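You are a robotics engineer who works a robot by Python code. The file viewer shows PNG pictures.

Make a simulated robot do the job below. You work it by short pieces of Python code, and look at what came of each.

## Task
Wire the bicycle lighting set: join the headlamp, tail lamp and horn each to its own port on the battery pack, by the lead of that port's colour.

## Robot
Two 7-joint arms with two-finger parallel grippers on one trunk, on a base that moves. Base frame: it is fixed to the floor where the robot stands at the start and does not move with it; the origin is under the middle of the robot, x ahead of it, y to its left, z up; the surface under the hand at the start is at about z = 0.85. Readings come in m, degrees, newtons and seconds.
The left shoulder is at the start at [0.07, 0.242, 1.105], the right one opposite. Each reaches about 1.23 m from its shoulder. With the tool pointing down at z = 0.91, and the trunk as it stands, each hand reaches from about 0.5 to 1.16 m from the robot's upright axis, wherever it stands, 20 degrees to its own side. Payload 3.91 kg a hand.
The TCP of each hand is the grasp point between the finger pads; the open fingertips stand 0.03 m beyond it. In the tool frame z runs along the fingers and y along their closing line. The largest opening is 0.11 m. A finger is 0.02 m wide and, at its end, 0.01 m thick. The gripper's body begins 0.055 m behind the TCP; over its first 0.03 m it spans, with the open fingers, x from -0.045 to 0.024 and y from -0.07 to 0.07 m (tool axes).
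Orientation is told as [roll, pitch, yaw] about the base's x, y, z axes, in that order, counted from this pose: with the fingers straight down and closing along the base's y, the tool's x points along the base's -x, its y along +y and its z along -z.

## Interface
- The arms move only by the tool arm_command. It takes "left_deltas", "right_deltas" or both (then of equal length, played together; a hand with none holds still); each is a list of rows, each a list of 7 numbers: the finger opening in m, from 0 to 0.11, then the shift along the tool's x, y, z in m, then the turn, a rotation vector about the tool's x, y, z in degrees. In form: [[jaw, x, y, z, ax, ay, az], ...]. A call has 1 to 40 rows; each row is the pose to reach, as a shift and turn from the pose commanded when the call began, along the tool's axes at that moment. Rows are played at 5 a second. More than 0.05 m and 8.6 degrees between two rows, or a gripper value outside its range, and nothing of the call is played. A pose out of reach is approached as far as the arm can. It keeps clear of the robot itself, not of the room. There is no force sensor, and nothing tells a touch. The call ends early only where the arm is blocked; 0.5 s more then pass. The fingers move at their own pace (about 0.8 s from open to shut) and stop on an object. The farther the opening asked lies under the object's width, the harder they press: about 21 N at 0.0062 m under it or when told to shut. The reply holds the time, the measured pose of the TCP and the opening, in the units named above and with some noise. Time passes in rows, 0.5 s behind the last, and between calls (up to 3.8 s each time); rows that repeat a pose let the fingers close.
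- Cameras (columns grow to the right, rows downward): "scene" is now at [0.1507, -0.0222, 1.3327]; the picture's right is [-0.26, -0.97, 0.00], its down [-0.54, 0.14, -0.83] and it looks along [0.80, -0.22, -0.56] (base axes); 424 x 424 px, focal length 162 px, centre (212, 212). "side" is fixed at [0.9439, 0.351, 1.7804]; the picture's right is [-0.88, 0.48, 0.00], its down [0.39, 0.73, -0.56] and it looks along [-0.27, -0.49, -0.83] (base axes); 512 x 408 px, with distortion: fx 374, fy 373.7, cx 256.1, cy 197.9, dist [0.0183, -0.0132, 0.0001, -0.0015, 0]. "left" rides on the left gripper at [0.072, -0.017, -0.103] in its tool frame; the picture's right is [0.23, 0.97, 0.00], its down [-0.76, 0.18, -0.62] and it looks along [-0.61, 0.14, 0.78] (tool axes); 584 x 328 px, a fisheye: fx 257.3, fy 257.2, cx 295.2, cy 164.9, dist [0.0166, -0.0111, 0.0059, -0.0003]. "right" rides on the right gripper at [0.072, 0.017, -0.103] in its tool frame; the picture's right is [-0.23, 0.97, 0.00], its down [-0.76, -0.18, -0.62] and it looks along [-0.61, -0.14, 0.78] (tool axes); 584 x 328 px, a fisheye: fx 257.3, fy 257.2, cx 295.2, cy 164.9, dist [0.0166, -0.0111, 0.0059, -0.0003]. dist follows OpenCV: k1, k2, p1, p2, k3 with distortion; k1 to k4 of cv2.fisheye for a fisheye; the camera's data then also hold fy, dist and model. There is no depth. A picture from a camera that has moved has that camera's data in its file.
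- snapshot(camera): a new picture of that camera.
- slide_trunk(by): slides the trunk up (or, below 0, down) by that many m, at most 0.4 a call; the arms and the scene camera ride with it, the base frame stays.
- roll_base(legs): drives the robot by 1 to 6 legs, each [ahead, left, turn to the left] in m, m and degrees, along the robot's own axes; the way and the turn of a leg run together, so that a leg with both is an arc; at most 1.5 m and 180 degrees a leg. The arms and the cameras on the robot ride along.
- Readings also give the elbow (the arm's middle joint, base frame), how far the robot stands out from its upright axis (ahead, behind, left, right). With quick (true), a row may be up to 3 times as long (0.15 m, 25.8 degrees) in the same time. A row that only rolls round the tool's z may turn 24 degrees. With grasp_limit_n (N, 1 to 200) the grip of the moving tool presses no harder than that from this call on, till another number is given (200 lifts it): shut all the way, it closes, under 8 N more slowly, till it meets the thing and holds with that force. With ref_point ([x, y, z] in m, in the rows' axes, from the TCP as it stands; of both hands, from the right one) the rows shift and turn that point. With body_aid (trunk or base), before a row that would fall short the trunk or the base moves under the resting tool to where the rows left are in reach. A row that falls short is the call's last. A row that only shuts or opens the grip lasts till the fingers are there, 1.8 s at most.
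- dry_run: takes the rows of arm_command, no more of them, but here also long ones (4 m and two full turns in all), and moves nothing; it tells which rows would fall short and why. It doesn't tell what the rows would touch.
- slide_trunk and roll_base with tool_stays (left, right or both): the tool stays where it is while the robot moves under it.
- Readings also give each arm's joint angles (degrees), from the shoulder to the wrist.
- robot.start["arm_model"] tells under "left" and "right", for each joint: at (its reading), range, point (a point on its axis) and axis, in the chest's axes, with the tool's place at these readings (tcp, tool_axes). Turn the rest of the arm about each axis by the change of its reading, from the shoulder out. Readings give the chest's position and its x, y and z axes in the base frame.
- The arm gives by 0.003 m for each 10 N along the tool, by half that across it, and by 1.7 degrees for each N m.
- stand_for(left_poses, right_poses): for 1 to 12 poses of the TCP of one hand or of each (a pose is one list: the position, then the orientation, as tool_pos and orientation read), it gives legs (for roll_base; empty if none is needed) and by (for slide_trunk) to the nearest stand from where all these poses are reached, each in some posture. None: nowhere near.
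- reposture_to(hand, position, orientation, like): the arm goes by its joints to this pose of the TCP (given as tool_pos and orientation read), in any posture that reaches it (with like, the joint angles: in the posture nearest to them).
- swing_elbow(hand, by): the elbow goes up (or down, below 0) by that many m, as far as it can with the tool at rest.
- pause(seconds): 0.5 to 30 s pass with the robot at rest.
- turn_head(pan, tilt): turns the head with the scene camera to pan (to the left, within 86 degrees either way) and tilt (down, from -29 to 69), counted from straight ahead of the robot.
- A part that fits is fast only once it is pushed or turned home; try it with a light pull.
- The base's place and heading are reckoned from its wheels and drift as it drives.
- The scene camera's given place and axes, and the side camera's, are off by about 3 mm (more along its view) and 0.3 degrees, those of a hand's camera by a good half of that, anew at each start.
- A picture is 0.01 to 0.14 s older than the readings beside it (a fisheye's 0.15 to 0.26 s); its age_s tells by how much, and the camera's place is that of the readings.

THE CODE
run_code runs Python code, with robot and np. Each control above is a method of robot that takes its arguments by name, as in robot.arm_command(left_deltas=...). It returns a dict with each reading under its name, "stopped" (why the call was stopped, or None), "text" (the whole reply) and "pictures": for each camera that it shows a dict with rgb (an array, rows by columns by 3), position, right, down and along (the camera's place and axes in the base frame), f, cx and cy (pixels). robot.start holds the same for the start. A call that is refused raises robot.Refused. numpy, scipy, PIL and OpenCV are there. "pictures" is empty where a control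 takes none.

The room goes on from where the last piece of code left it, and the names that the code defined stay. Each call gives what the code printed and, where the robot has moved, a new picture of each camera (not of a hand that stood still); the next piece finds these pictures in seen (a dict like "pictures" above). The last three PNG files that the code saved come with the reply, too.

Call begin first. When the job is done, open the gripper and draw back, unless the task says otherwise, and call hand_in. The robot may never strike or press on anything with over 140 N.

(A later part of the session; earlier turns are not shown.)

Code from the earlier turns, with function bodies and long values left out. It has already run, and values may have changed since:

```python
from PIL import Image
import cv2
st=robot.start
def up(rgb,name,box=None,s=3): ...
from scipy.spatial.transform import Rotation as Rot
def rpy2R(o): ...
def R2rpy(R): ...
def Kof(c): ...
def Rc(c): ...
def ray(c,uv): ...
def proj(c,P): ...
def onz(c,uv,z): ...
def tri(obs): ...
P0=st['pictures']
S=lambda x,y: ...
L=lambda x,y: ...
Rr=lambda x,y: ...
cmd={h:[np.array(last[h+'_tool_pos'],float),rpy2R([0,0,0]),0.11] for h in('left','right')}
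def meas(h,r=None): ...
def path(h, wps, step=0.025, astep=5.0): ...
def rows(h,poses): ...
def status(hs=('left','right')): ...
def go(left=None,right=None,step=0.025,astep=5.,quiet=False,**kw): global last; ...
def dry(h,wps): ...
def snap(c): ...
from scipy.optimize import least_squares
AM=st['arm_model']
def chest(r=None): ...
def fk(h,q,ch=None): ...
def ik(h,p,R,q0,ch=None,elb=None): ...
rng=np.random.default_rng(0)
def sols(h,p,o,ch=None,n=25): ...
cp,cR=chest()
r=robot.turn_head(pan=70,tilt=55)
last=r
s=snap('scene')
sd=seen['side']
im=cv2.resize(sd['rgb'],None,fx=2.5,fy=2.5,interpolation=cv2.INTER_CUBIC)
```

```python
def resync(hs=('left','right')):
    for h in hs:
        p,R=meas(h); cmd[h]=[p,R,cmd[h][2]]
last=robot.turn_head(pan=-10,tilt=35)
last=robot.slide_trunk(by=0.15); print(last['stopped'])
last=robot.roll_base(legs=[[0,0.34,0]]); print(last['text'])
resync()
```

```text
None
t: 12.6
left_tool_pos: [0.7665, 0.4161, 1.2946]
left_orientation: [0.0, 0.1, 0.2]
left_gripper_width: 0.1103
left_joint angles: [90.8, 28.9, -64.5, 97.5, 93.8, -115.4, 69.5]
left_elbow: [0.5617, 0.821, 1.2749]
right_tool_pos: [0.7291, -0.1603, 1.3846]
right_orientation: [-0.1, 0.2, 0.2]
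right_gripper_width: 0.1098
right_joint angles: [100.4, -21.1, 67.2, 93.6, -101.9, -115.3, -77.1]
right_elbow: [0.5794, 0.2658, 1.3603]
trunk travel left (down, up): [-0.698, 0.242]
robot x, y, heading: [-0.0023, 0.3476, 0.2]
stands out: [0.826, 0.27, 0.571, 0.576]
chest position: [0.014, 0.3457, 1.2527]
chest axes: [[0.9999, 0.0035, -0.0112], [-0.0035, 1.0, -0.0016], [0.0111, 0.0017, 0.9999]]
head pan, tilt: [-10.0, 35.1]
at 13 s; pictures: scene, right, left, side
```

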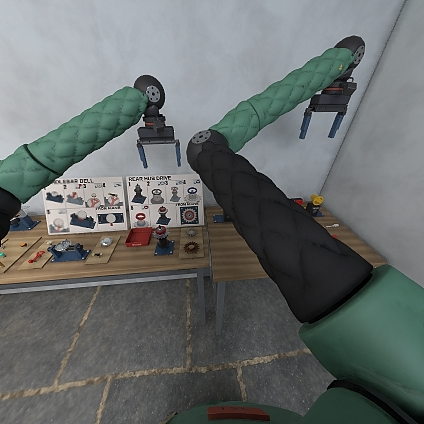

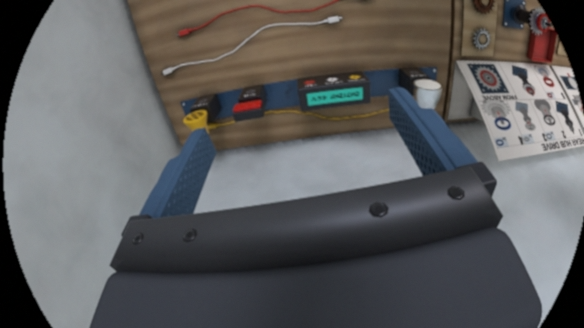

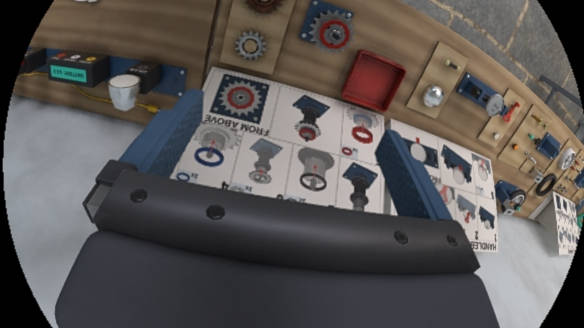

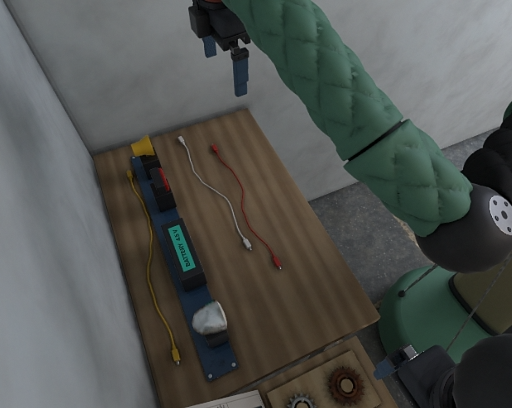

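```python
q0=np.array(last['right_joint angles'])
tp=np.array([0.75,-0.05,1.25]);to=[0,-30,0]
for qi in ([80,45,-75,95,70,-80,65],[80,45,-75,95,-110,80,-115]):
    q,e,el=ik('right',tp,rpy2R(to),np.array(qi,float),elb=np.array([0.45,-0.3,1.25])); print(q,e,el)
    for s_ in np.linspace(0,1,9):
        a,b,pts=fk('right',q0+(q-q0)*s_); print('  ',a.round(2),pts[3].round(2),pts[5].round(2))
```

```text
[ 72.9052  63.6987 -50.0784 114.8954  71.1008 -94.4128  43.6419] 0.00016774315270881048 [ 0.3345 -0.3687  1.199 ]
   [ 0.71 -0.16  1.39] [0.58 0.27 1.36] [ 0.71 -0.16  1.58]
   [ 0.69 -0.26  1.48] [0.6  0.17 1.34] [ 0.62 -0.22  1.65]
   [ 0.66 -0.31  1.58] [0.61 0.08 1.32] [ 0.55 -0.23  1.71]
   [ 0.64 -0.31  1.68] [ 0.6  -0.01  1.29] [ 0.5  -0.19  1.74]
   [ 0.65 -0.24  1.73] [ 0.58 -0.1   1.26] [ 0.5  -0.13  1.75]
   [ 0.7  -0.16  1.72] [ 0.54 -0.18  1.24] [ 0.53 -0.08  1.73]
   [ 0.76 -0.08  1.62] [ 0.48 -0.25  1.22] [ 0.58 -0.04  1.66]
   [ 0.79 -0.04  1.45] [ 0.41 -0.32  1.2 ] [ 0.63 -0.03  1.55]
   [ 0.75 -0.05  1.25] [ 0.33 -0.37  1.2 ] [ 0.65 -0.05  1.41]
[  73.6505   63.9493  -51.0237  114.8803 -108.6378   94.0056 -136.2143] 0.0007877990401145155 [ 0.3335 -0.3697  1.2024]
   [ 0.71 -0.16  1.39] [0.58 0.27 1.36] [ 0.71 -0.16  1.58]
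   [ 0.62 -0.34  1.5 ] [0.6  0.17 1.34] [ 0.62 -0.22  1.65]
   [ 0.49 -0.4   1.67] [0.61 0.08 1.32] [ 0.54 -0.22  1.71]
   [ 0.41 -0.33  1.84] [ 0.6  -0.01  1.29] [ 0.5  -0.19  1.75]
   [ 0.43 -0.17  1.93] [ 0.58 -0.1   1.26] [ 0.5  -0.13  1.76]
   [0.55 0.01 1.9 ] [ 0.54 -0.18  1.24] [ 0.53 -0.07  1.73]
   [0.69 0.1  1.73] [ 0.48 -0.25  1.22] [ 0.58 -0.03  1.66]
   [0.78 0.07 1.49] [ 0.41 -0.32  1.21] [ 0.63 -0.02  1.55]
   [ 0.75 -0.05  1.25] [ 0.33 -0.37  1.2 ] [ 0.65 -0.05  1.41]
at 13 s; pictures: none, as the robot has not moved
```

```python
try:
    last=robot.reposture_to(hand='right',position=[0.75,-0.05,1.25],orientation=[0,-30,0],like=[72.9,63.7,-50,114.9,71,-94,43.6])
    print(last['text']); resync(['right'])
except robot.Refused as e: print('refused',e)
```

```text
refused it found no way there; nothing moved
at 13 s; pictures: scene, side
```

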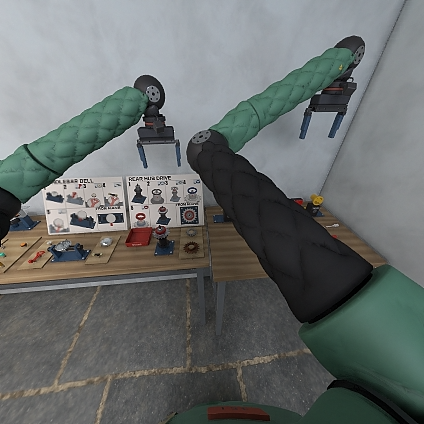

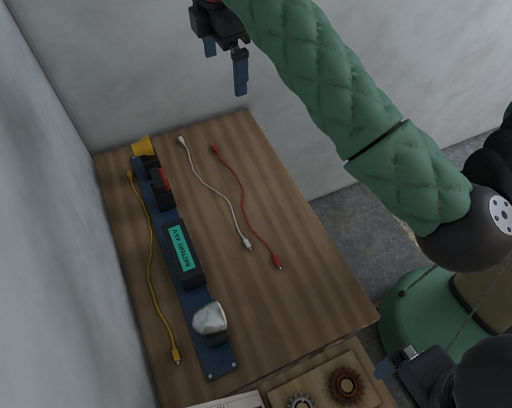

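```python
q1=np.array([72.9,63.7,-50,114.9,71,-94,43.6])
qm=(q0+q1)/2; qm[5]=-100
a,b,pts=fk('right',qm); u,s_,vt=np.linalg.svd(b); b=u@vt
print(a,R2rpy(b),pts[3])
try:
    last=robot.reposture_to(hand='right',position=[float(x) for x in a],orientation=[float(x) for x in R2rpy(b)],like=[float(x) for x in qm])
    print(last['text']); resync(['right'])
    last=robot.reposture_to(hand='right',position=[0.75,-0.05,1.25],orientation=[0,-30,0],like=[float(x) for x in q1])
    print(last['text']); resync(['right'])
except robot.Refused as e: print('refused',e)
```

```text
[ 0.6495 -0.2479  1.7502] [-79.9617 -83.1626  43.3073] [ 0.5763 -0.0973  1.2612]
refused it found no way there; nothing moved
at 13 s; pictures: scene, side
```

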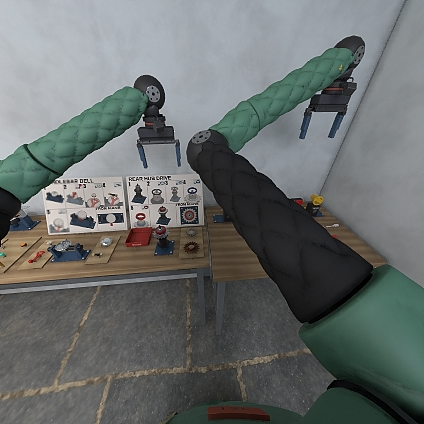

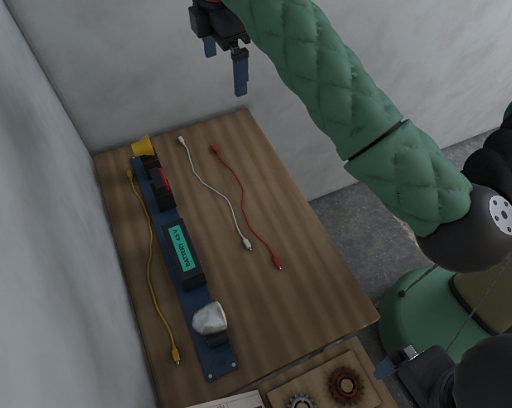

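```python
dry('right',[((0.82,-0.2,1.45),[0,-45,-10])])
dry('right',[((0.82,-0.2,1.45),[0,-45,-10]),((0.82,-0.2,1.55),[0,-80,-10])])
go(right=[((0.82,-0.2,1.45),[0,-45,-10])])
```

```text
every row is in reach
every row is in reach
right [0.8183, -0.2016, 1.4504] [0.4, -45.2, -10.2] w 0.1098 | cmd [ 0.82 -0.2   1.45] [  0. -45. -10.] | elb [0.563, 0.2728, 1.4051] q [106.1, -22.0, 72.6, 97.6, -66.1, -91.9, -62.3]
at 16 s; pictures: scene, right, side
```

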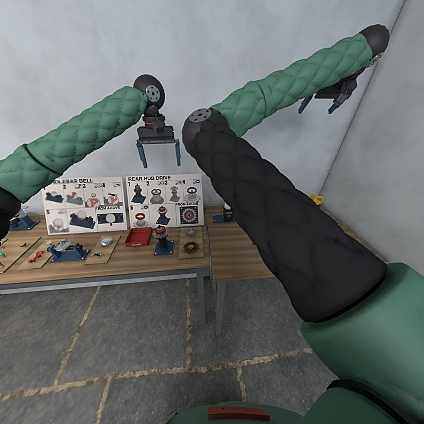

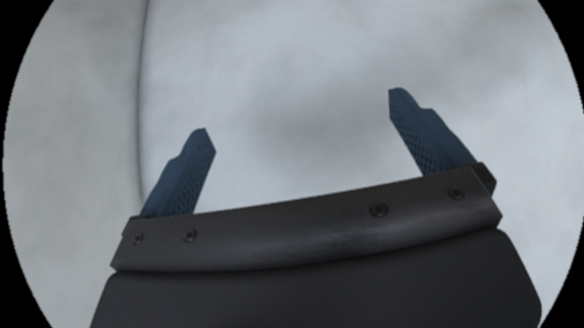

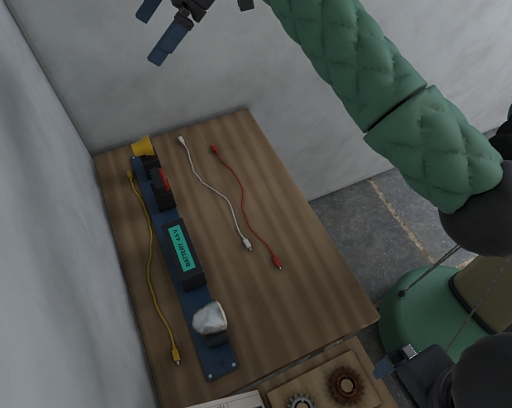

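```python
go(right=[((0.82,-0.18,1.56),[0,-80,-10])])
q0=np.array(last['right_joint angles'])
q,e,el=ik('right',np.array([0.80,-0.08,1.5]),rpy2R([0,-75,0]),np.array([70,45,-50,100,60,-70,40.]),elb=np.array([0.45,-0.3,1.25])); print(q,e,el)
for s_ in np.linspace(0,1,7):
    a,b,pts=fk('right',q0+(q-q0)*s_); print('  ',a.round(2),pts[3].round(2),pts[5].round(2))
try:
    last=robot.reposture_to(hand='right',position=[0.80,-0.08,1.5],orientation=[0,-75,0],like=[float(x) for x in q])
    print(last['text']); resync(['right'])
except robot.Refused as e: print('refused',e)
```

```text
right [0.817, -0.1808, 1.56] [-0.5, -79.9, -9.7] w 0.1098 | cmd [ 0.82 -0.18  1.56] [  0. -80. -10.] | elb [0.5827, 0.2614, 1.318] q [95.0, -20.3, 55.3, 104.9, -29.2, -87.6, -55.4]
[ 71.4452  55.2437 -27.7578 111.8119  45.1266 -78.9164  34.3004] 0.0001055432198391827 [ 0.3914 -0.3315  1.1793]
   [ 0.8  -0.18  1.57] [0.59 0.26 1.32] [ 0.62 -0.15  1.6 ]
   [ 0.73 -0.24  1.67] [0.61 0.15 1.29] [ 0.55 -0.18  1.65]
   [ 0.68 -0.24  1.74] [0.61 0.04 1.26] [ 0.5  -0.18  1.69]
   [ 0.67 -0.19  1.78] [ 0.59 -0.07  1.23] [ 0.49 -0.14  1.71]
   [ 0.7  -0.12  1.75] [ 0.54 -0.17  1.2 ] [ 0.52 -0.1   1.7 ]
   [ 0.76 -0.08  1.65] [ 0.47 -0.26  1.18] [ 0.57 -0.08  1.64]
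   [ 0.8  -0.08  1.5 ] [ 0.39 -0.33  1.18] [ 0.62 -0.08  1.55]
refused it found no way there; nothing moved
at 17 s; pictures: scene, right, side
```

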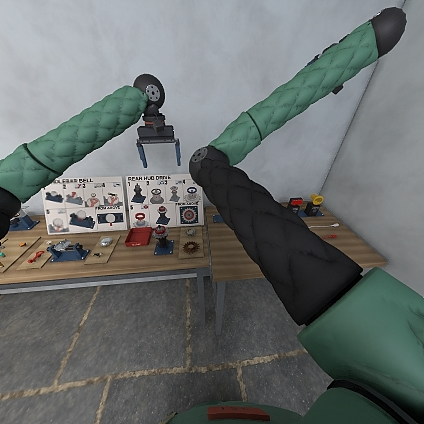

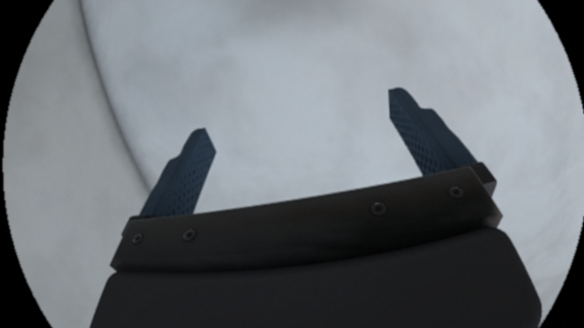

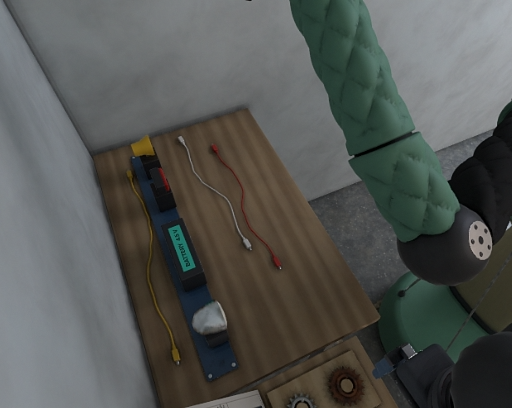

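```python
last=robot.swing_elbow(hand='right',by=-0.3); print(last['text'])
```

```text
t: 20.2
left_tool_pos: [0.7673, 0.4131, 1.2935]
left_orientation: [0.1, 0.1, 0.2]
left_gripper_width: 0.1103
left_joint angles: [90.7, 29.0, -64.5, 97.5, 93.8, -115.3, 69.4]
left_elbow: [0.5567, 0.8204, 1.2774]
right_tool_pos: [0.8169, -0.1831, 1.5579]
right_orientation: [-0.4, -80.2, -9.8]
right_gripper_width: 0.1098
right_joint angles: [68.9, 20.0, 11.4, 105.2, 11.5, -95.6, -4.6]
right_elbow: [0.5555, -0.0895, 1.1055]
right hand out of reach, approached as far as the arm can: row 1
trunk travel left (down, up): [-0.698, 0.242]
robot x, y, heading: [-0.0023, 0.3473, 0.2]
stands out: [0.857, 0.27, 0.568, 0.599]
chest position: [0.0134, 0.3416, 1.2524]
chest axes: [[0.9999, 0.0031, -0.0108], [-0.0031, 1.0, 0.0011], [0.0108, -0.0011, 0.9999]]
head pan, tilt: [-10.0, 35.1]
at 20 s; pictures: scene, side
```

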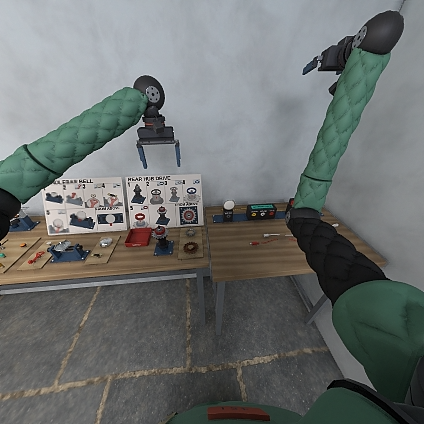

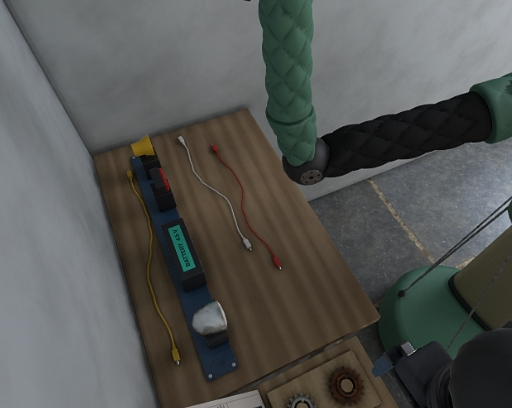

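```python
try:
    last=robot.reposture_to(hand='right',position=[0.80,-0.08,1.45],orientation=[0,-70,0],like=[float(x) for x in q])
    print(last['text']); resync(['right'])
except robot.Refused as e:
    print('refused',e)
    go(right=[((0.82,0.02,1.52),[0,-75,10])])
```

```text
t: 28.4
left_tool_pos: [0.7659, 0.4121, 1.2945]
left_orientation: [0.1, 0.2, 0.2]
left_gripper_width: 0.1103
left_joint angles: [90.7, 29.0, -64.5, 97.1, 93.7, -115.3, 69.0]
left_elbow: [0.5567, 0.8198, 1.2756]
right_tool_pos: [0.8005, -0.081, 1.4505]
right_orientation: [0.3, -69.8, -0.5]
right_gripper_width: 0.1098
right_joint angles: [-12.3, 126.3, 23.1, 114.4, 58.9, -34.7, 74.7]
right_elbow: [0.1772, -0.3237, 1.5665]
trunk travel left (down, up): [-0.698, 0.242]
robot x, y, heading: [-0.0023, 0.3473, 0.2]
stands out: [0.83, 0.27, 0.566, 0.774]
chest position: [0.0111, 0.3414, 1.2527]
chest axes: [[1.0, 0.0031, -0.0089], [-0.0031, 1.0, 0.0022], [0.0089, -0.0022, 1.0]]
head pan, tilt: [-10.0, 35.1]
at 28 s; pictures: scene, right, side
```

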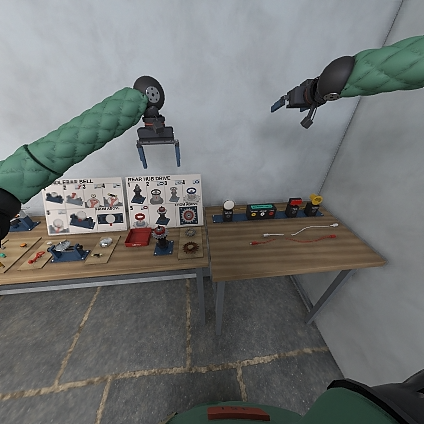

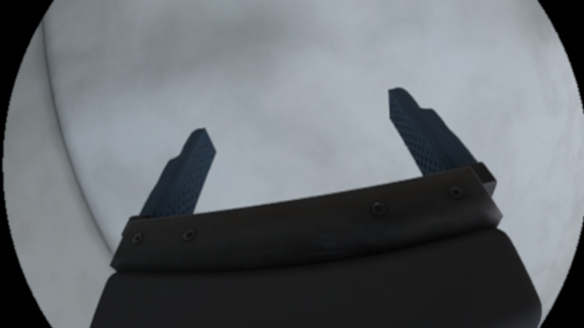

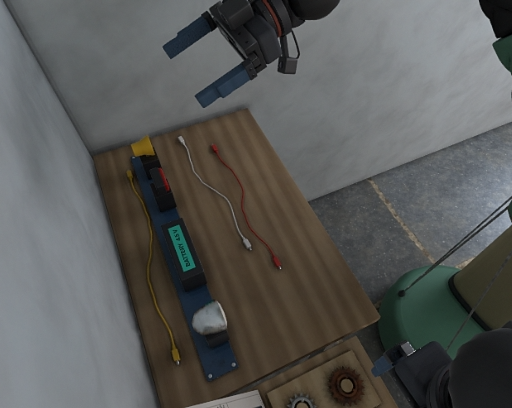

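```python
cp,cR=chest()
def standch(x,y,hd,z):
    Rz=Rot.from_euler('z',hd,degrees=True).as_matrix()
    return np.array([x,y,z])+Rz@np.array([0.012,0,0]),Rz@Rot.from_euler('y',0.6,degrees=True).as_matrix()
keyR={'horn':((0.80,-0.436,0.915),(0,-30,-4.4)),'hornback':((0.72,-0.43,0.915),(0,-30,-4.4)),'redR':((0.671,-0.42,0.88),(0,-30,-90)),'whiteR':((0.75,-0.32,0.88),(0,-30,-90)),'bw':((0.82,-0.108,0.915),(0,-30,-4.4)),'look':((0.8,0.0,0.93),(0,-40,80))}
keyL={'head':((0.84,0.12,0.915),(0,-30,-4.4)),'br':((0.82,-0.162,0.915),(0,-30,-4.4)),'whiteL':((0.739,-0.095,0.88),(0,-30,90)),'yelL':((1.02,0.08,0.88),(0,-30,85)),'look':((0.8,-0.2,0.93),(0,-40,-80)),'hang':((0.75,-0.4,1.45),(0,-60,0))}
for stand in [(0,0.347,0,1.25),(0,0.347,-20,1.25),(0.05,0.347,-20,1.25)]:
    ch=standch(*stand); print(stand)
    for h,keys,qi,sg in(('right',keyR,[80,45,-90,90,70,-60,65],-1),('left',keyL,[80,45,-90,90,70,-60,65],1)):
        for n,(p,o) in keys.items():
            q_=np.array(qi,float)
            q,e,el=ik(h,np.array(p),rpy2R(o),q_,ch,elb=np.array([0.4,0.2+sg*0.7,1.3]))
            print('  ',h,n,q.round(0),round(e,2),el.round(2))
```

```text
(0, 0.347, 0, 1.25)
   right horn [ 108.   73. -134.   80.   95.  -35.   10.] 0.0 [ 0.25 -0.41  1.28]
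   right hornback [ 123.   82. -146.   91.   86.  -37.   15.] 0.0 [ 0.16 -0.43  1.27]
   right redR [ 113.   73. -142.   94.   65.  -71.  119.] 0.0 [ 0.24 -0.41  1.29]
   right whiteR [ 100.   64. -127.   91.   67.  -77.  124.] 0.0 [ 0.33 -0.37  1.28]
   right bw [ 100.   62. -122.  103.   62.  -47.   59.] 0.0 [ 0.35 -0.36  1.28]
   right look [  96.   59. -117.   94.  132.  -45.  -70.] 0.0 [ 0.37 -0.35  1.26]
   left head [  86.    4. -104.   82.   57.  -69.   83.] 0.0 [0.61 0.59 1.21]
   left br [ 75. -23. -90.  50.  47. -73.  74.] 2.93 [0.54 0.34 1.13]
   left whiteL [  73.  -23.  -90.   49.   65. -107.  161.] 6.46 [0.53 0.34 1.11]
   left yelL [ 78. -23. -90.  18.  57. -90. 127.] 8.38 [0.54 0.34 1.15]
   left look [  82.  -22. -102.   45.  105.  -40.  -20.] 0.0 [0.55 0.36 1.18]
   left hang [118. -23. -90.  62.  57. -67.  86.] 21.42 [0.5  0.34 1.48]
(0, 0.347, -20, 1.25)
   right horn [  93.   45. -117.   67.  100.  -39.    5.] 0.0 [ 0.24 -0.38  1.26]
   right hornback [ 102.   52. -129.   80.   97.  -33.   12.] 0.0 [ 0.18 -0.41  1.3 ]
   right redR [ 100.   44. -130.   82.   71.  -69.  116.] 0.0 [ 0.24 -0.38  1.3 ]
   right whiteR [  92.   37. -116.   78.   68.  -78.  118.] 0.0 [ 0.31 -0.34  1.25]
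   right bw [  94.   35. -115.   90.   68.  -46.   53.] 0.0 [ 0.32 -0.33  1.27]
   right look [  93.   31. -114.   80.  138.  -49.  -75.] 0.0 [ 0.35 -0.3   1.26]
   left head [  85.   30. -101.   96.   53.  -75.   90.] 0.0 [0.68 0.61 1.2 ]
   left br [ 83.  -1. -99.  63.  57. -75.  87.] 0.0 [0.64 0.33 1.18]
   left whiteL [  80.   -6.  -99.   51.   81. -107.  169.] 0.0 [0.61 0.28 1.15]
   left yelL [ 78.  -9. -80.   8.  51. -95. 123.] 0.83 [0.59 0.26 1.14]
   left look [ 83.   7. -99.  67.  87. -38.   1.] 0.0 [0.66 0.4  1.18]
   left hang [112. -23. -90.  39.  49. -82.  78.] 7.25 [0.49 0.17 1.43]
(0.05, 0.347, -20, 1.25)
   right horn [ 100.   49. -128.   75.  101.  -33.    8.] 0.0 [ 0.26 -0.4   1.3 ]
   right hornback [ 103.   57. -129.   87.   91.  -34.   15.] 0.0 [ 0.18 -0.43  1.3 ]
   right redR [ 101.   50. -130.   89.   68.  -70.  119.] 0.0 [ 0.25 -0.4   1.3 ]
   right whiteR [  94.   41. -119.   86.   67.  -78.  122.] 0.0 [ 0.32 -0.36  1.26]
   right bw [  96.   39. -117.   98.   64.  -47.   58.] 0.0 [ 0.34 -0.35  1.28]
   right look [  94.   36. -115.   89.  135.  -46.  -72.] 0.0 [ 0.37 -0.33  1.26]
   left head [  83.   31. -100.  102.   51.  -79.   95.] 0.0 [0.73 0.62 1.19]
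   left br [ 82.   0. -98.  70.  55. -79.  92.] 0.0 [0.69 0.34 1.17]
   left whiteL [  73.   -5.  -87.   59.   69. -115.  172.] 0.65 [0.65 0.3  1.1 ]
   left yelL [  80.    3.  -99.   36.   72. -100.  140.] 0.0 [0.7  0.36 1.16]
   left look [ 82.   8. -98.  74.  78. -39.  11.] 0.0 [0.72 0.41 1.18]
   left hang [113. -23. -90.  44.  51. -86.  82.] 6.68 [0.53 0.17 1.44]
at 28 s; pictures: none, as the robot has not moved
```

```python
last=robot.roll_base(legs=[[0.06,0,0],[0,0,-20]]); print(last['text']); resync()
last=robot.turn_head(pan=-5,tilt=35)
print(R2rpy(cmd['right'][1]))
dry('right',[((0.72,-0.2,1.2),[0,-40,-5]),((0.76,-0.12,0.97),[0,-30,-4.4])])
```

```text
t: 31.4
left_tool_pos: [0.8025, 0.1475, 1.2961]
left_orientation: [0.1, 0.2, -19.8]
left_gripper_width: 0.1103
left_joint angles: [90.7, 29.0, -64.5, 97.1, 93.7, -115.3, 69.0]
left_elbow: [0.7463, 0.5993, 1.2704]
right_tool_pos: [0.6664, -0.3269, 1.45]
right_orientation: [0.3, -69.8, -20.5]
right_gripper_width: 0.1098
right_joint angles: [-12.4, 126.3, 23.1, 114.3, 58.9, -34.7, 74.8]
right_elbow: [-0.0013, -0.3457, 1.5714]
trunk travel left (down, up): [-0.698, 0.242]
robot x, y, heading: [0.0616, 0.3443, -19.9]
stands out: [0.83, 0.27, 0.566, 0.774]
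chest position: [0.0697, 0.3381, 1.2524]
chest axes: [[0.9408, -0.3387, -0.0085], [0.3388, 0.9409, 0.0025], [0.0072, -0.0052, 1.0]]
head pan, tilt: [-10.0, 35.1]
[  0.3 -69.8 -20.5]
every row is in reach
at 32 s; pictures: scene, right, left, side
```

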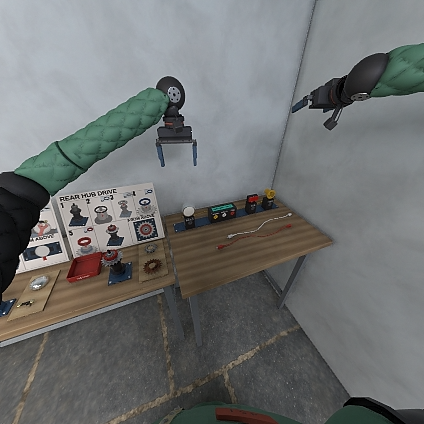

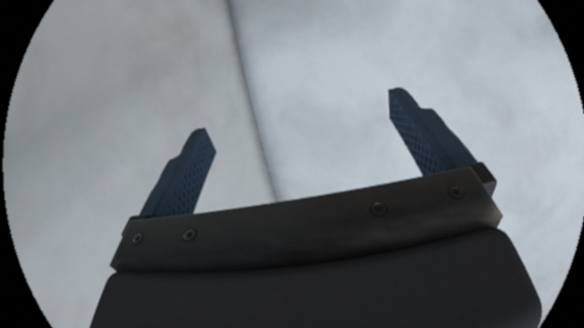

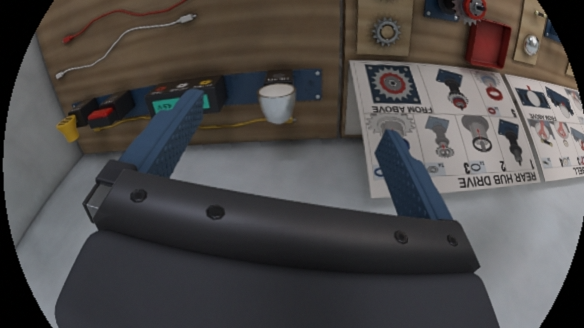

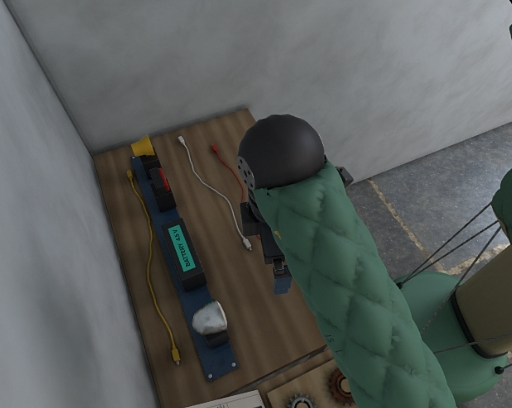

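```python
q0=np.array(last['right_joint angles'])
tp=np.array([0.72,-0.2,1.25]);to=[0,-40,-10]
q,e,el=ik('right',tp,rpy2R(to),np.array([80,55,-70,100,60,-70,60.]),elb=np.array([0.3,-0.4,1.3])); print(q,e,el)
for s_ in np.linspace(0,1,7):
    a,b,pts=fk('right',q0+(q-q0)*s_); print('  ',a.round(2),pts[3].round(2),pts[5].round(2))
dry('right',[((0.72,-0.2,1.2),[0,-40,-5]),((0.76,-0.12,0.97),[0,-30,-4.4]),((0.78,-0.43,0.92),None),((0.70,-0.42,0.92),[0,-30,-90])])
dry('right',[((0.72,-0.2,1.2),[0,-40,-5]),((0.76,-0.12,0.97),[0,-30,-4.4]),((0.74,-0.09,0.88),[0,-30,90]),((0.84,0.12,0.92),[0,-30,-4])])
```

```text
[ 90.9628  58.3547 -75.0999 113.1384  68.3989 -75.992   45.8081] 0.0001328468927282617 [ 0.1873 -0.4319  1.2667]
   [ 0.65 -0.32  1.46] [-0.01 -0.35  1.57] [ 0.48 -0.26  1.52]
   [ 0.54 -0.46  1.44] [-0.11 -0.38  1.49] [ 0.39 -0.37  1.51]
   [ 0.49 -0.52  1.36] [-0.15 -0.4   1.38] [ 0.35 -0.43  1.45]
   [ 0.51 -0.51  1.28] [-0.12 -0.43  1.28] [ 0.37 -0.43  1.38]
   [ 0.58 -0.44  1.23] [-0.04 -0.44  1.21] [ 0.44 -0.39  1.35]
   [ 0.66 -0.33  1.22] [ 0.08 -0.45  1.21] [ 0.53 -0.3   1.36]
   [ 0.72 -0.2   1.25] [ 0.19 -0.43  1.27] [ 0.6  -0.18  1.4 ]
every row is in reach
right hand would fall short: row 10, 11, 12, 13, 14, 15, 16 (row 10: joint 1, 2 at its end (1 is at the shoulder); short by 0.007 m and 6.0 degrees; another posture of the arm reaches the last pose; with body_aid the robot looks for a place from which the rows are in reach)
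at 32 s; pictures: scene, side
```

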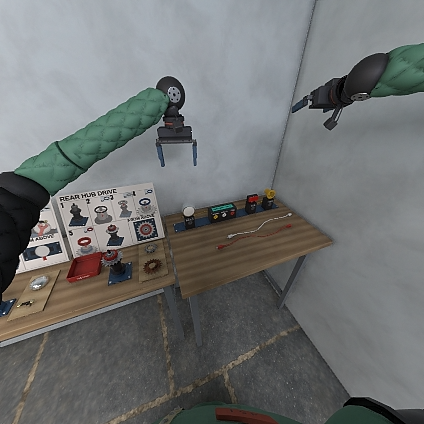

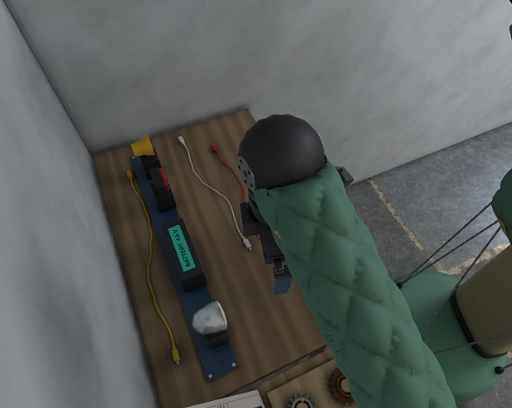

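```python
dry('right',[((0.55,-0.1,1.25),[0,-45,0])])
go(right=[((0.55,-0.1,1.25),[0,-45,0])])
last=robot.swing_elbow(hand='right',by=-0.15); status(['right'])
q0=np.array(last['right_joint angles'])
tp=np.array([0.58,-0.05,1.22]);to=[0,-45,0]
q,e,el=ik('right',tp,rpy2R(to),np.array([70,55,-70,120,60,-70,60.]),elb=np.array([0.15,-0.4,1.2])); print(q,e,el)
for s_ in np.linspace(0,1,7):
    a,b,pts=fk('right',q0+(q-q0)*s_); print('  ',a.round(2),pts[3].round(2),pts[5].round(2))
```

```text
every row is in reach
right [0.5499, -0.0993, 1.25] [0.2, -44.9, -0.1] w 0.1098 | cmd [ 0.55 -0.1   1.25] [ -0. -45.  -0.] | elb [0.0138, -0.3264, 1.5937] q [-12.7, 129.7, 20.6, 139.8, 72.8, -33.6, 67.8]
right [0.5492, -0.1018, 1.2498] [0.4, -44.7, -0.1] w 0.1098 | cmd [ 0.55 -0.1   1.25] [ -0. -45.  -0.] | elb [0.022, -0.4119, 1.4511] q [-31.4, 114.4, 45.4, 139.7, 73.7, -52.4, 59.6]
[ 76.5901  59.7086 -59.9854 138.4498  61.9783 -81.9622  55.3762] 1.2144867683839235e-05 [ 0.1672 -0.4362  1.1991]
   [ 0.54 -0.1   1.26] [ 0.02 -0.42  1.45] [ 0.4  -0.1   1.39]
   [ 0.5  -0.19  1.26] [-0.07 -0.42  1.4 ] [ 0.36 -0.17  1.39]
   [ 0.47 -0.24  1.24] [-0.11 -0.43  1.32] [ 0.33 -0.21  1.37]
   [ 0.47 -0.24  1.22] [-0.1  -0.44  1.23] [ 0.34 -0.22  1.35]
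   [ 0.51 -0.2   1.2 ] [-0.03 -0.44  1.17] [ 0.37 -0.19  1.33]
   [ 0.55 -0.13  1.2 ] [ 0.06 -0.45  1.16] [ 0.41 -0.13  1.34]
   [ 0.58 -0.05  1.22] [ 0.17 -0.44  1.2 ] [ 0.45 -0.05  1.35]
at 37 s; pictures: scene, right, side
```

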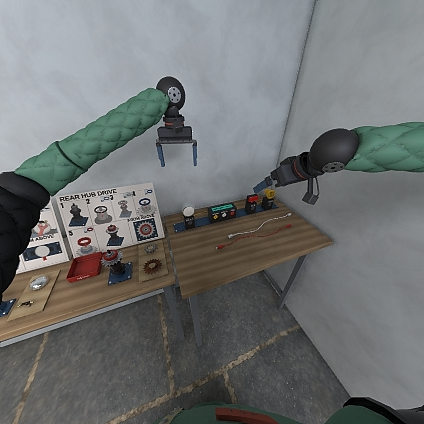

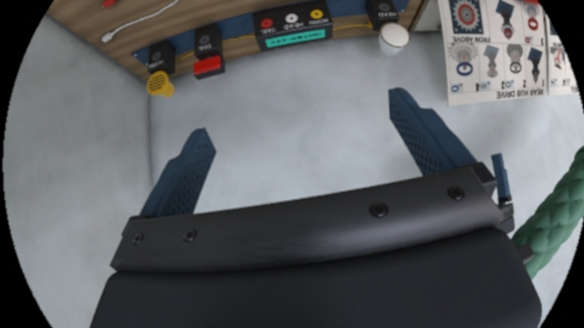

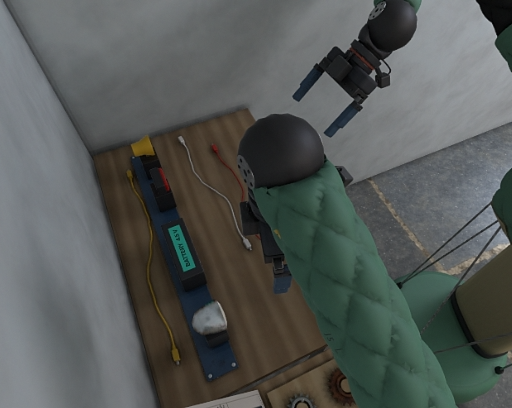

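```python
try:
    last=robot.reposture_to(hand='right',position=[0.58,-0.05,1.22],orientation=[0,-45,0],like=[float(x) for x in q])
    print(last['text']); resync(['right'])
except robot.Refused as e:
    print('refused',e)
```

```text
t: 46.0
left_tool_pos: [0.8027, 0.1462, 1.2952]
left_orientation: [0.1, 0.2, -19.8]
left_gripper_width: 0.1103
left_joint angles: [89.8, 29.0, -64.1, 97.6, 93.1, -115.4, 69.2]
left_elbow: [0.748, 0.6005, 1.2746]
right_tool_pos: [0.5806, -0.0482, 1.2188]
right_orientation: [0.0, -45.2, -0.1]
right_gripper_width: 0.1098
right_joint angles: [89.2, 63.3, -74.1, 140.3, 62.5, -75.6, 59.7]
right_elbow: [0.1448, -0.4387, 1.2662]
trunk travel left (down, up): [-0.698, 0.242]
robot x, y, heading: [0.0617, 0.3444, -19.9]
stands out: [0.826, 0.27, 0.567, 0.795]
chest position: [0.0705, 0.338, 1.2595]
chest axes: [[0.941, -0.3384, -0.0093], [0.3384, 0.941, 0.0017], [0.0081, -0.0047, 1.0]]
head pan, tilt: [-4.9, 35.1]
at 46 s; pictures: scene, right, side
```

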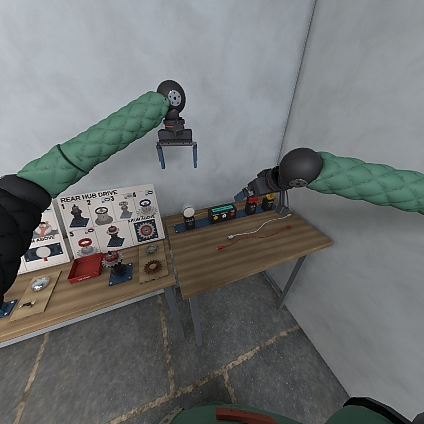

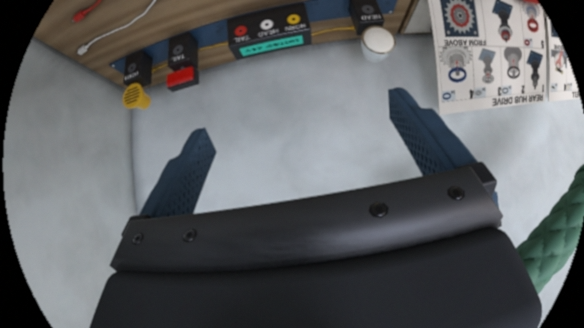

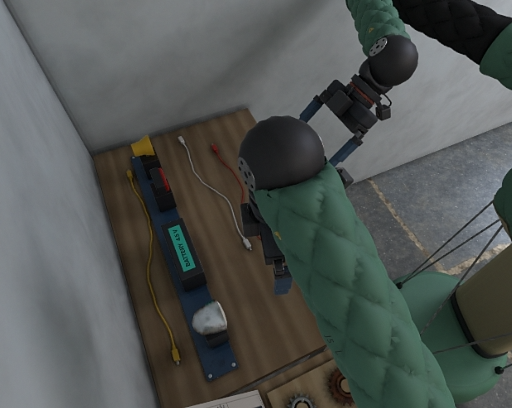

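```python
views=[]
def view(h,name=None):
    global last
    c=snap(h); c=dict(c); c['hand']=h; c['name']=name; c['tool']=meas(h); c['cmd']=(cmd[h][0].copy(),cmd[h][1].copy())
    views.append(c); return c
def rot180(rgb): return np.ascontiguousarray(rgb[::-1,::-1])
go(left=[((0.78,0.30,1.25),[0,-30,-70])],right=[((0.70,-0.11,1.05),[0,-30,-4.4]),((0.80,-0.11,0.95),None)])
last=robot.pause(seconds=0.5)
c=view('right','b0'); up(c['rgb'],'a.png',(100,0,500,220),3.5)
print(c['position'],c['right'],c['down'],c['along'],c['tool'][0]+c['tool'][1]@np.array([0.072,0.017,-0.103]))
```

```text
left [0.7809, 0.2999, 1.2498] [-0.1, -30.0, -70.0] w 0.1103 | cmd [0.78 0.3  1.25] [ -0. -30. -70.] | elb [0.6568, 0.8551, 1.2424] q [83.9, 57.6, -63.1, 121.7, 91.2, -80.8, 13.9]
right [0.7993, -0.1097, 0.9488] [0.0, -29.8, -4.0] w 0.1098 | cmd [ 0.8  -0.11  0.95] [  0.  -30.   -4.4] | elb [0.2804, -0.3805, 1.1594] q [75.0, 46.5, -85.4, 105.0, 56.2, -65.2, 48.2]
[ 0.685  -0.0862  1.004 ] [0.2651 0.9578 0.112 ] [ 0.3381 -0.2011  0.9193] [ 0.903  -0.2058 -0.3771] [ 0.6871 -0.0847  1.0024]
at 51 s; pictures: scene, right, left, side, a.png
```

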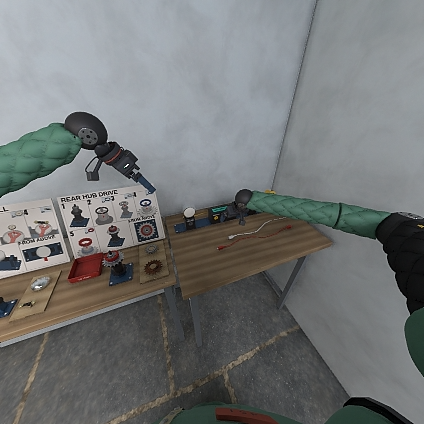

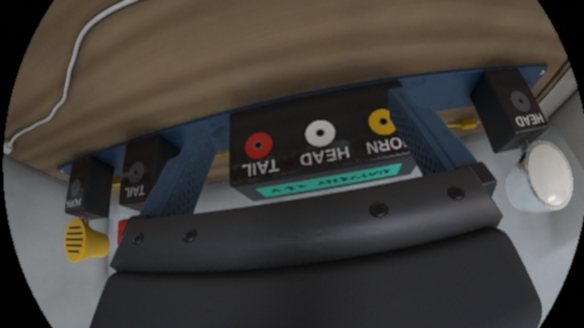

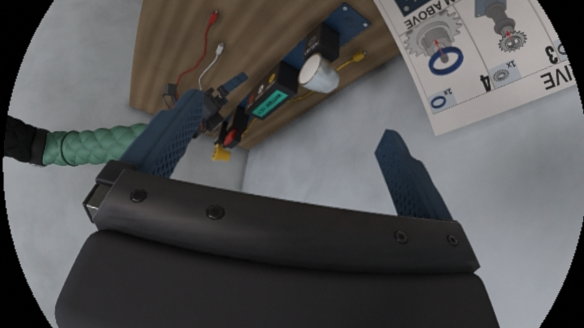

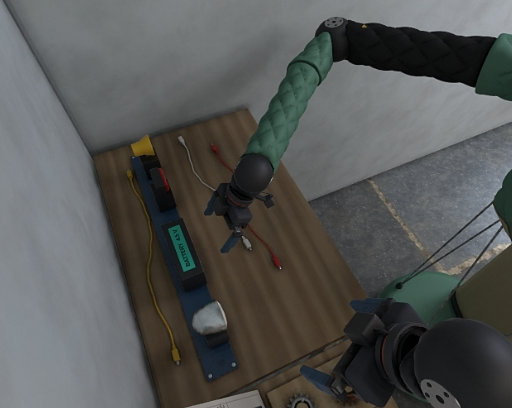

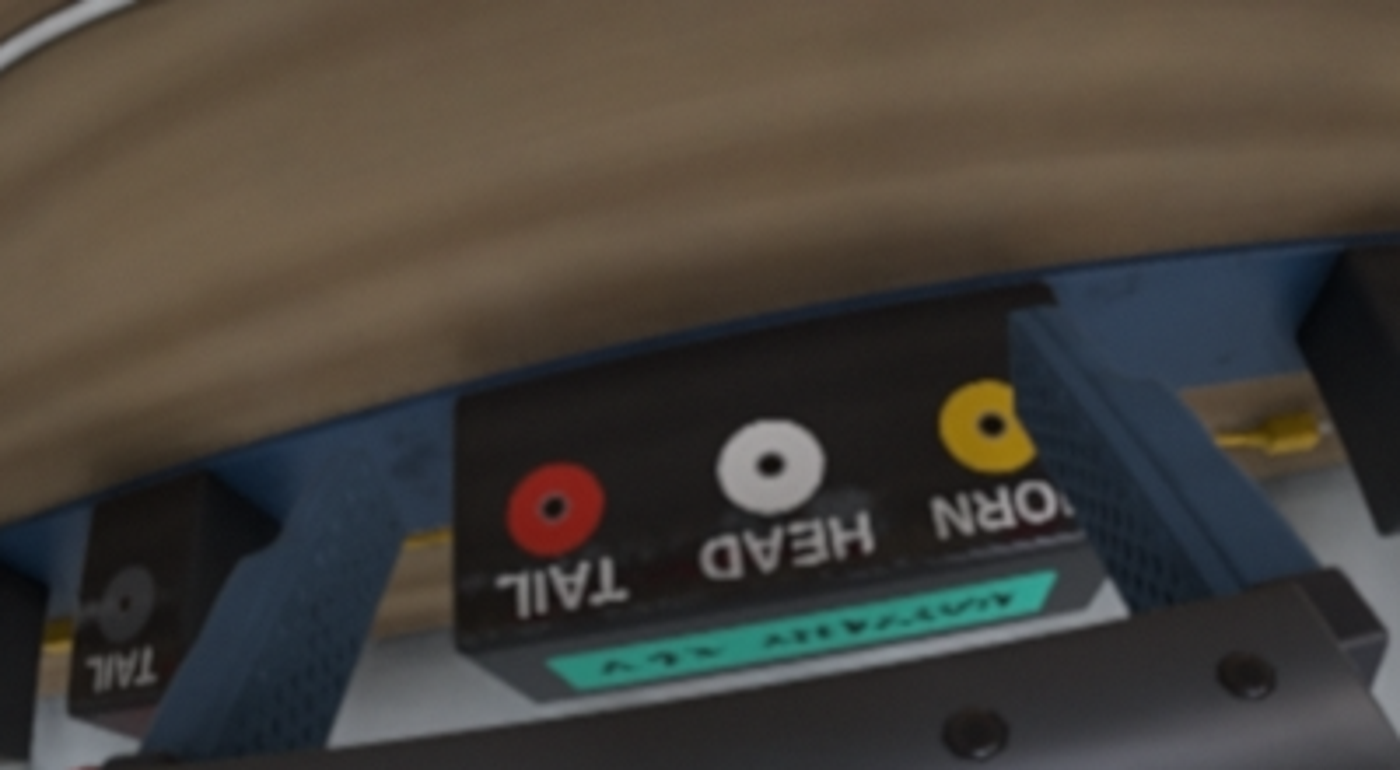

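```python
for i,(p,o) in enumerate([((0.81,-0.11,0.93),[0,-35,25]),((0.81,-0.11,0.93),[0,-35,-35]),((0.82,-0.11,1.0),[0,-10,-4.4]),((0.80,0.0,0.93),[0,-35,-4.4]),((0.83,0.11,0.93),[0,-30,-4.4]),((0.82,0.10,0.93),[0,-35,25]),((0.82,0.11,0.93),[0,-35,-35]),
   ((0.79,-0.22,0.93),[0,-30,-4.4]),((0.80,-0.31,0.93),[0,-30,-4.4]),((0.79,-0.33,0.93),[0,-35,25]),((0.78,-0.36,0.93),[0,-35,-35]),((0.79,-0.43,0.93),[0,-30,-4.4])]):
    if not go(right=[(p,o)]): break
    last=robot.pause(seconds=0.5)
    c=view('right','v%d'%i)
    Tp,TR=c['tool']; print('   cam in tool',TR.T@(c['position']-Tp), 'in cmd', c['cmd'][1].T@(c['position']-c['cmd'][0]))
def montage(cs,name,cols=3,box=(60,0,520,220),s=1.0):
    ims=[cv2.resize(c['rgb'][box[1]:box[3],box[0]:box[2]],None,fx=s,fy=s,interpolation=cv2.INTER_CUBIC) for c in cs]
    while len(ims)%cols: ims.append(np.zeros_like(ims[0]))
    Image.fromarray(np.vstack([np.hstack(ims[i:i+cols]) for i in range(0,len(ims),cols)])).save(name)
montage(views[1:],'a.png')
```

```text
right [0.809, -0.1108, 0.9307] [-0.1, -34.8, 24.8] w 0.1098 | cmd [ 0.81 -0.11  0.93] [ -0. -35.  25.] | elb [0.2648, -0.3921, 1.1594] q [74.4, 48.6, -86.8, 100.9, 71.7, -48.9, 10.7]
   cam in tool [ 0.0713  0.0162 -0.1052] in cmd [ 0.0729  0.0145 -0.1045]
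right [0.8081, -0.112, 0.9313] [0.1, -34.7, -34.9] w 0.1098 | cmd [ 0.81 -0.11  0.93] [  0. -35. -35.] | elb [0.3156, -0.3536, 1.1226] q [70.9, 41.3, -82.9, 103.9, 40.1, -80.7, 80.8]
   cam in tool [ 0.0708  0.0171 -0.1046] in cmd [ 0.0704  0.014  -0.1058]
right [0.8195, -0.1104, 1.0004] [0.1, -9.8, -4.1] w 0.1098 | cmd [ 0.82 -0.11  1.  ] [  0.  -10.   -4.4] | elb [0.3422, -0.3526, 1.1762] q [78.1, 40.0, -79.9, 94.7, 74.7, -84.9, 38.2]
   cam in tool [ 0.073   0.016  -0.1037] in cmd [ 0.0731  0.0148 -0.1041]
right [0.799, -0.0004, 0.9309] [-0.1, -34.7, -4.4] w 0.1098 | cmd [0.8  0.   0.93] [  0.  -35.   -4.4] | elb [0.3283, -0.3501, 1.1116] q [69.8, 39.5, -83.3, 109.3, 43.4, -69.4, 59.5]
   cam in tool [ 0.0721  0.0159 -0.1035] in cmd [ 0.0717  0.0155 -0.1054]
right [0.8281, 0.108, 0.9305] [-0.1, -30.0, -4.4] w 0.1098 | cmd [0.83 0.11 0.93] [  0.  -30.   -4.4] | elb [0.4084, -0.275, 1.1047] q [70.9, 27.9, -83.7, 104.3, 46.0, -76.5, 62.9]
   cam in tool [ 0.0715  0.0183 -0.1039] in cmd [ 0.0727  0.016  -0.1054]
right [0.8188, 0.0977, 0.9302] [0.0, -34.6, 25.3] w 0.1098 | cmd [0.82 0.1  0.93] [  0. -35.  25.] | elb [0.3724, -0.3148, 1.1181] q [72.0, 34.0, -85.6, 105.8, 56.2, -57.6, 31.6]
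   cam in tool [ 0.0727  0.0168 -0.1048] in cmd [ 0.0737  0.015  -0.1063]
right [0.8174, 0.1106, 0.9303] [-0.3, -34.8, -35.0] w 0.1098 | cmd [0.82 0.11 0.93] [  0. -35. -35.] | elb [0.4321, -0.2381, 1.0706] q [67.5, 23.0, -81.7, 103.9, 34.4, -95.5, 90.9]
   cam in tool [ 0.0713  0.0165 -0.1037] in cmd [ 0.0728  0.0157 -0.1055]
right [0.7887, -0.2196, 0.9318] [0.1, -29.8, -4.4] w 0.1098 | cmd [ 0.79 -0.22  0.93] [  0.  -30.   -4.4] | elb [0.2233, -0.4021, 1.141] q [69.4, 52.3, -78.9, 100.0, 59.2, -61.6, 36.4]
   cam in tool [ 0.074   0.0147 -0.1038] in cmd [ 0.0739  0.015  -0.1064]
right [0.7987, -0.3114, 0.9293] [0.2, -29.8, -4.4] w 0.1098 | cmd [ 0.8  -0.31  0.93] [  0.  -30.   -4.4] | elb [0.2089, -0.4124, 1.1459] q [69.2, 54.3, -77.6, 91.9, 65.3, -57.9, 25.4]
   cam in tool [ 0.0744  0.0174 -0.1039] in cmd [ 0.0737  0.0145 -0.1047]
right [0.7887, -0.3327, 0.9293] [0.2, -34.8, 25.2] w 0.1098 | cmd [ 0.79 -0.33  0.93] [  0. -35.  25.] | elb [0.1861, -0.4184, 1.1417] q [67.3, 56.7, -74.8, 86.8, 89.5, -51.7, -20.7]
   cam in tool [ 0.0725  0.0175 -0.1046] in cmd [ 0.0743  0.0152 -0.1058]
right [0.7788, -0.3613, 0.9313] [0.1, -35.0, -34.9] w 0.1098 | cmd [ 0.78 -0.36  0.93] [  0. -35. -35.] | elb [0.1955, -0.4123, 1.139] q [66.9, 55.3, -75.9, 94.0, 46.4, -65.8, 60.5]
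   cam in tool [ 0.0725  0.0164 -0.104 ] in cmd [ 0.0719  0.0145 -0.105 ]
right [0.7899, -0.4324, 0.9292] [0.1, -29.9, -4.3] w 0.1098 | cmd [ 0.79 -0.43  0.93] [  0.  -30.   -4.4] | elb [0.1871, -0.4161, 1.1548] q [69.1, 56.9, -75.8, 81.5, 74.1, -54.9, 10.1]
   cam in tool [ 0.0725  0.0157 -0.1049] in cmd [ 0.0724  0.0134 -0.1043]
at 83 s; pictures: scene, right, side, a.png
```

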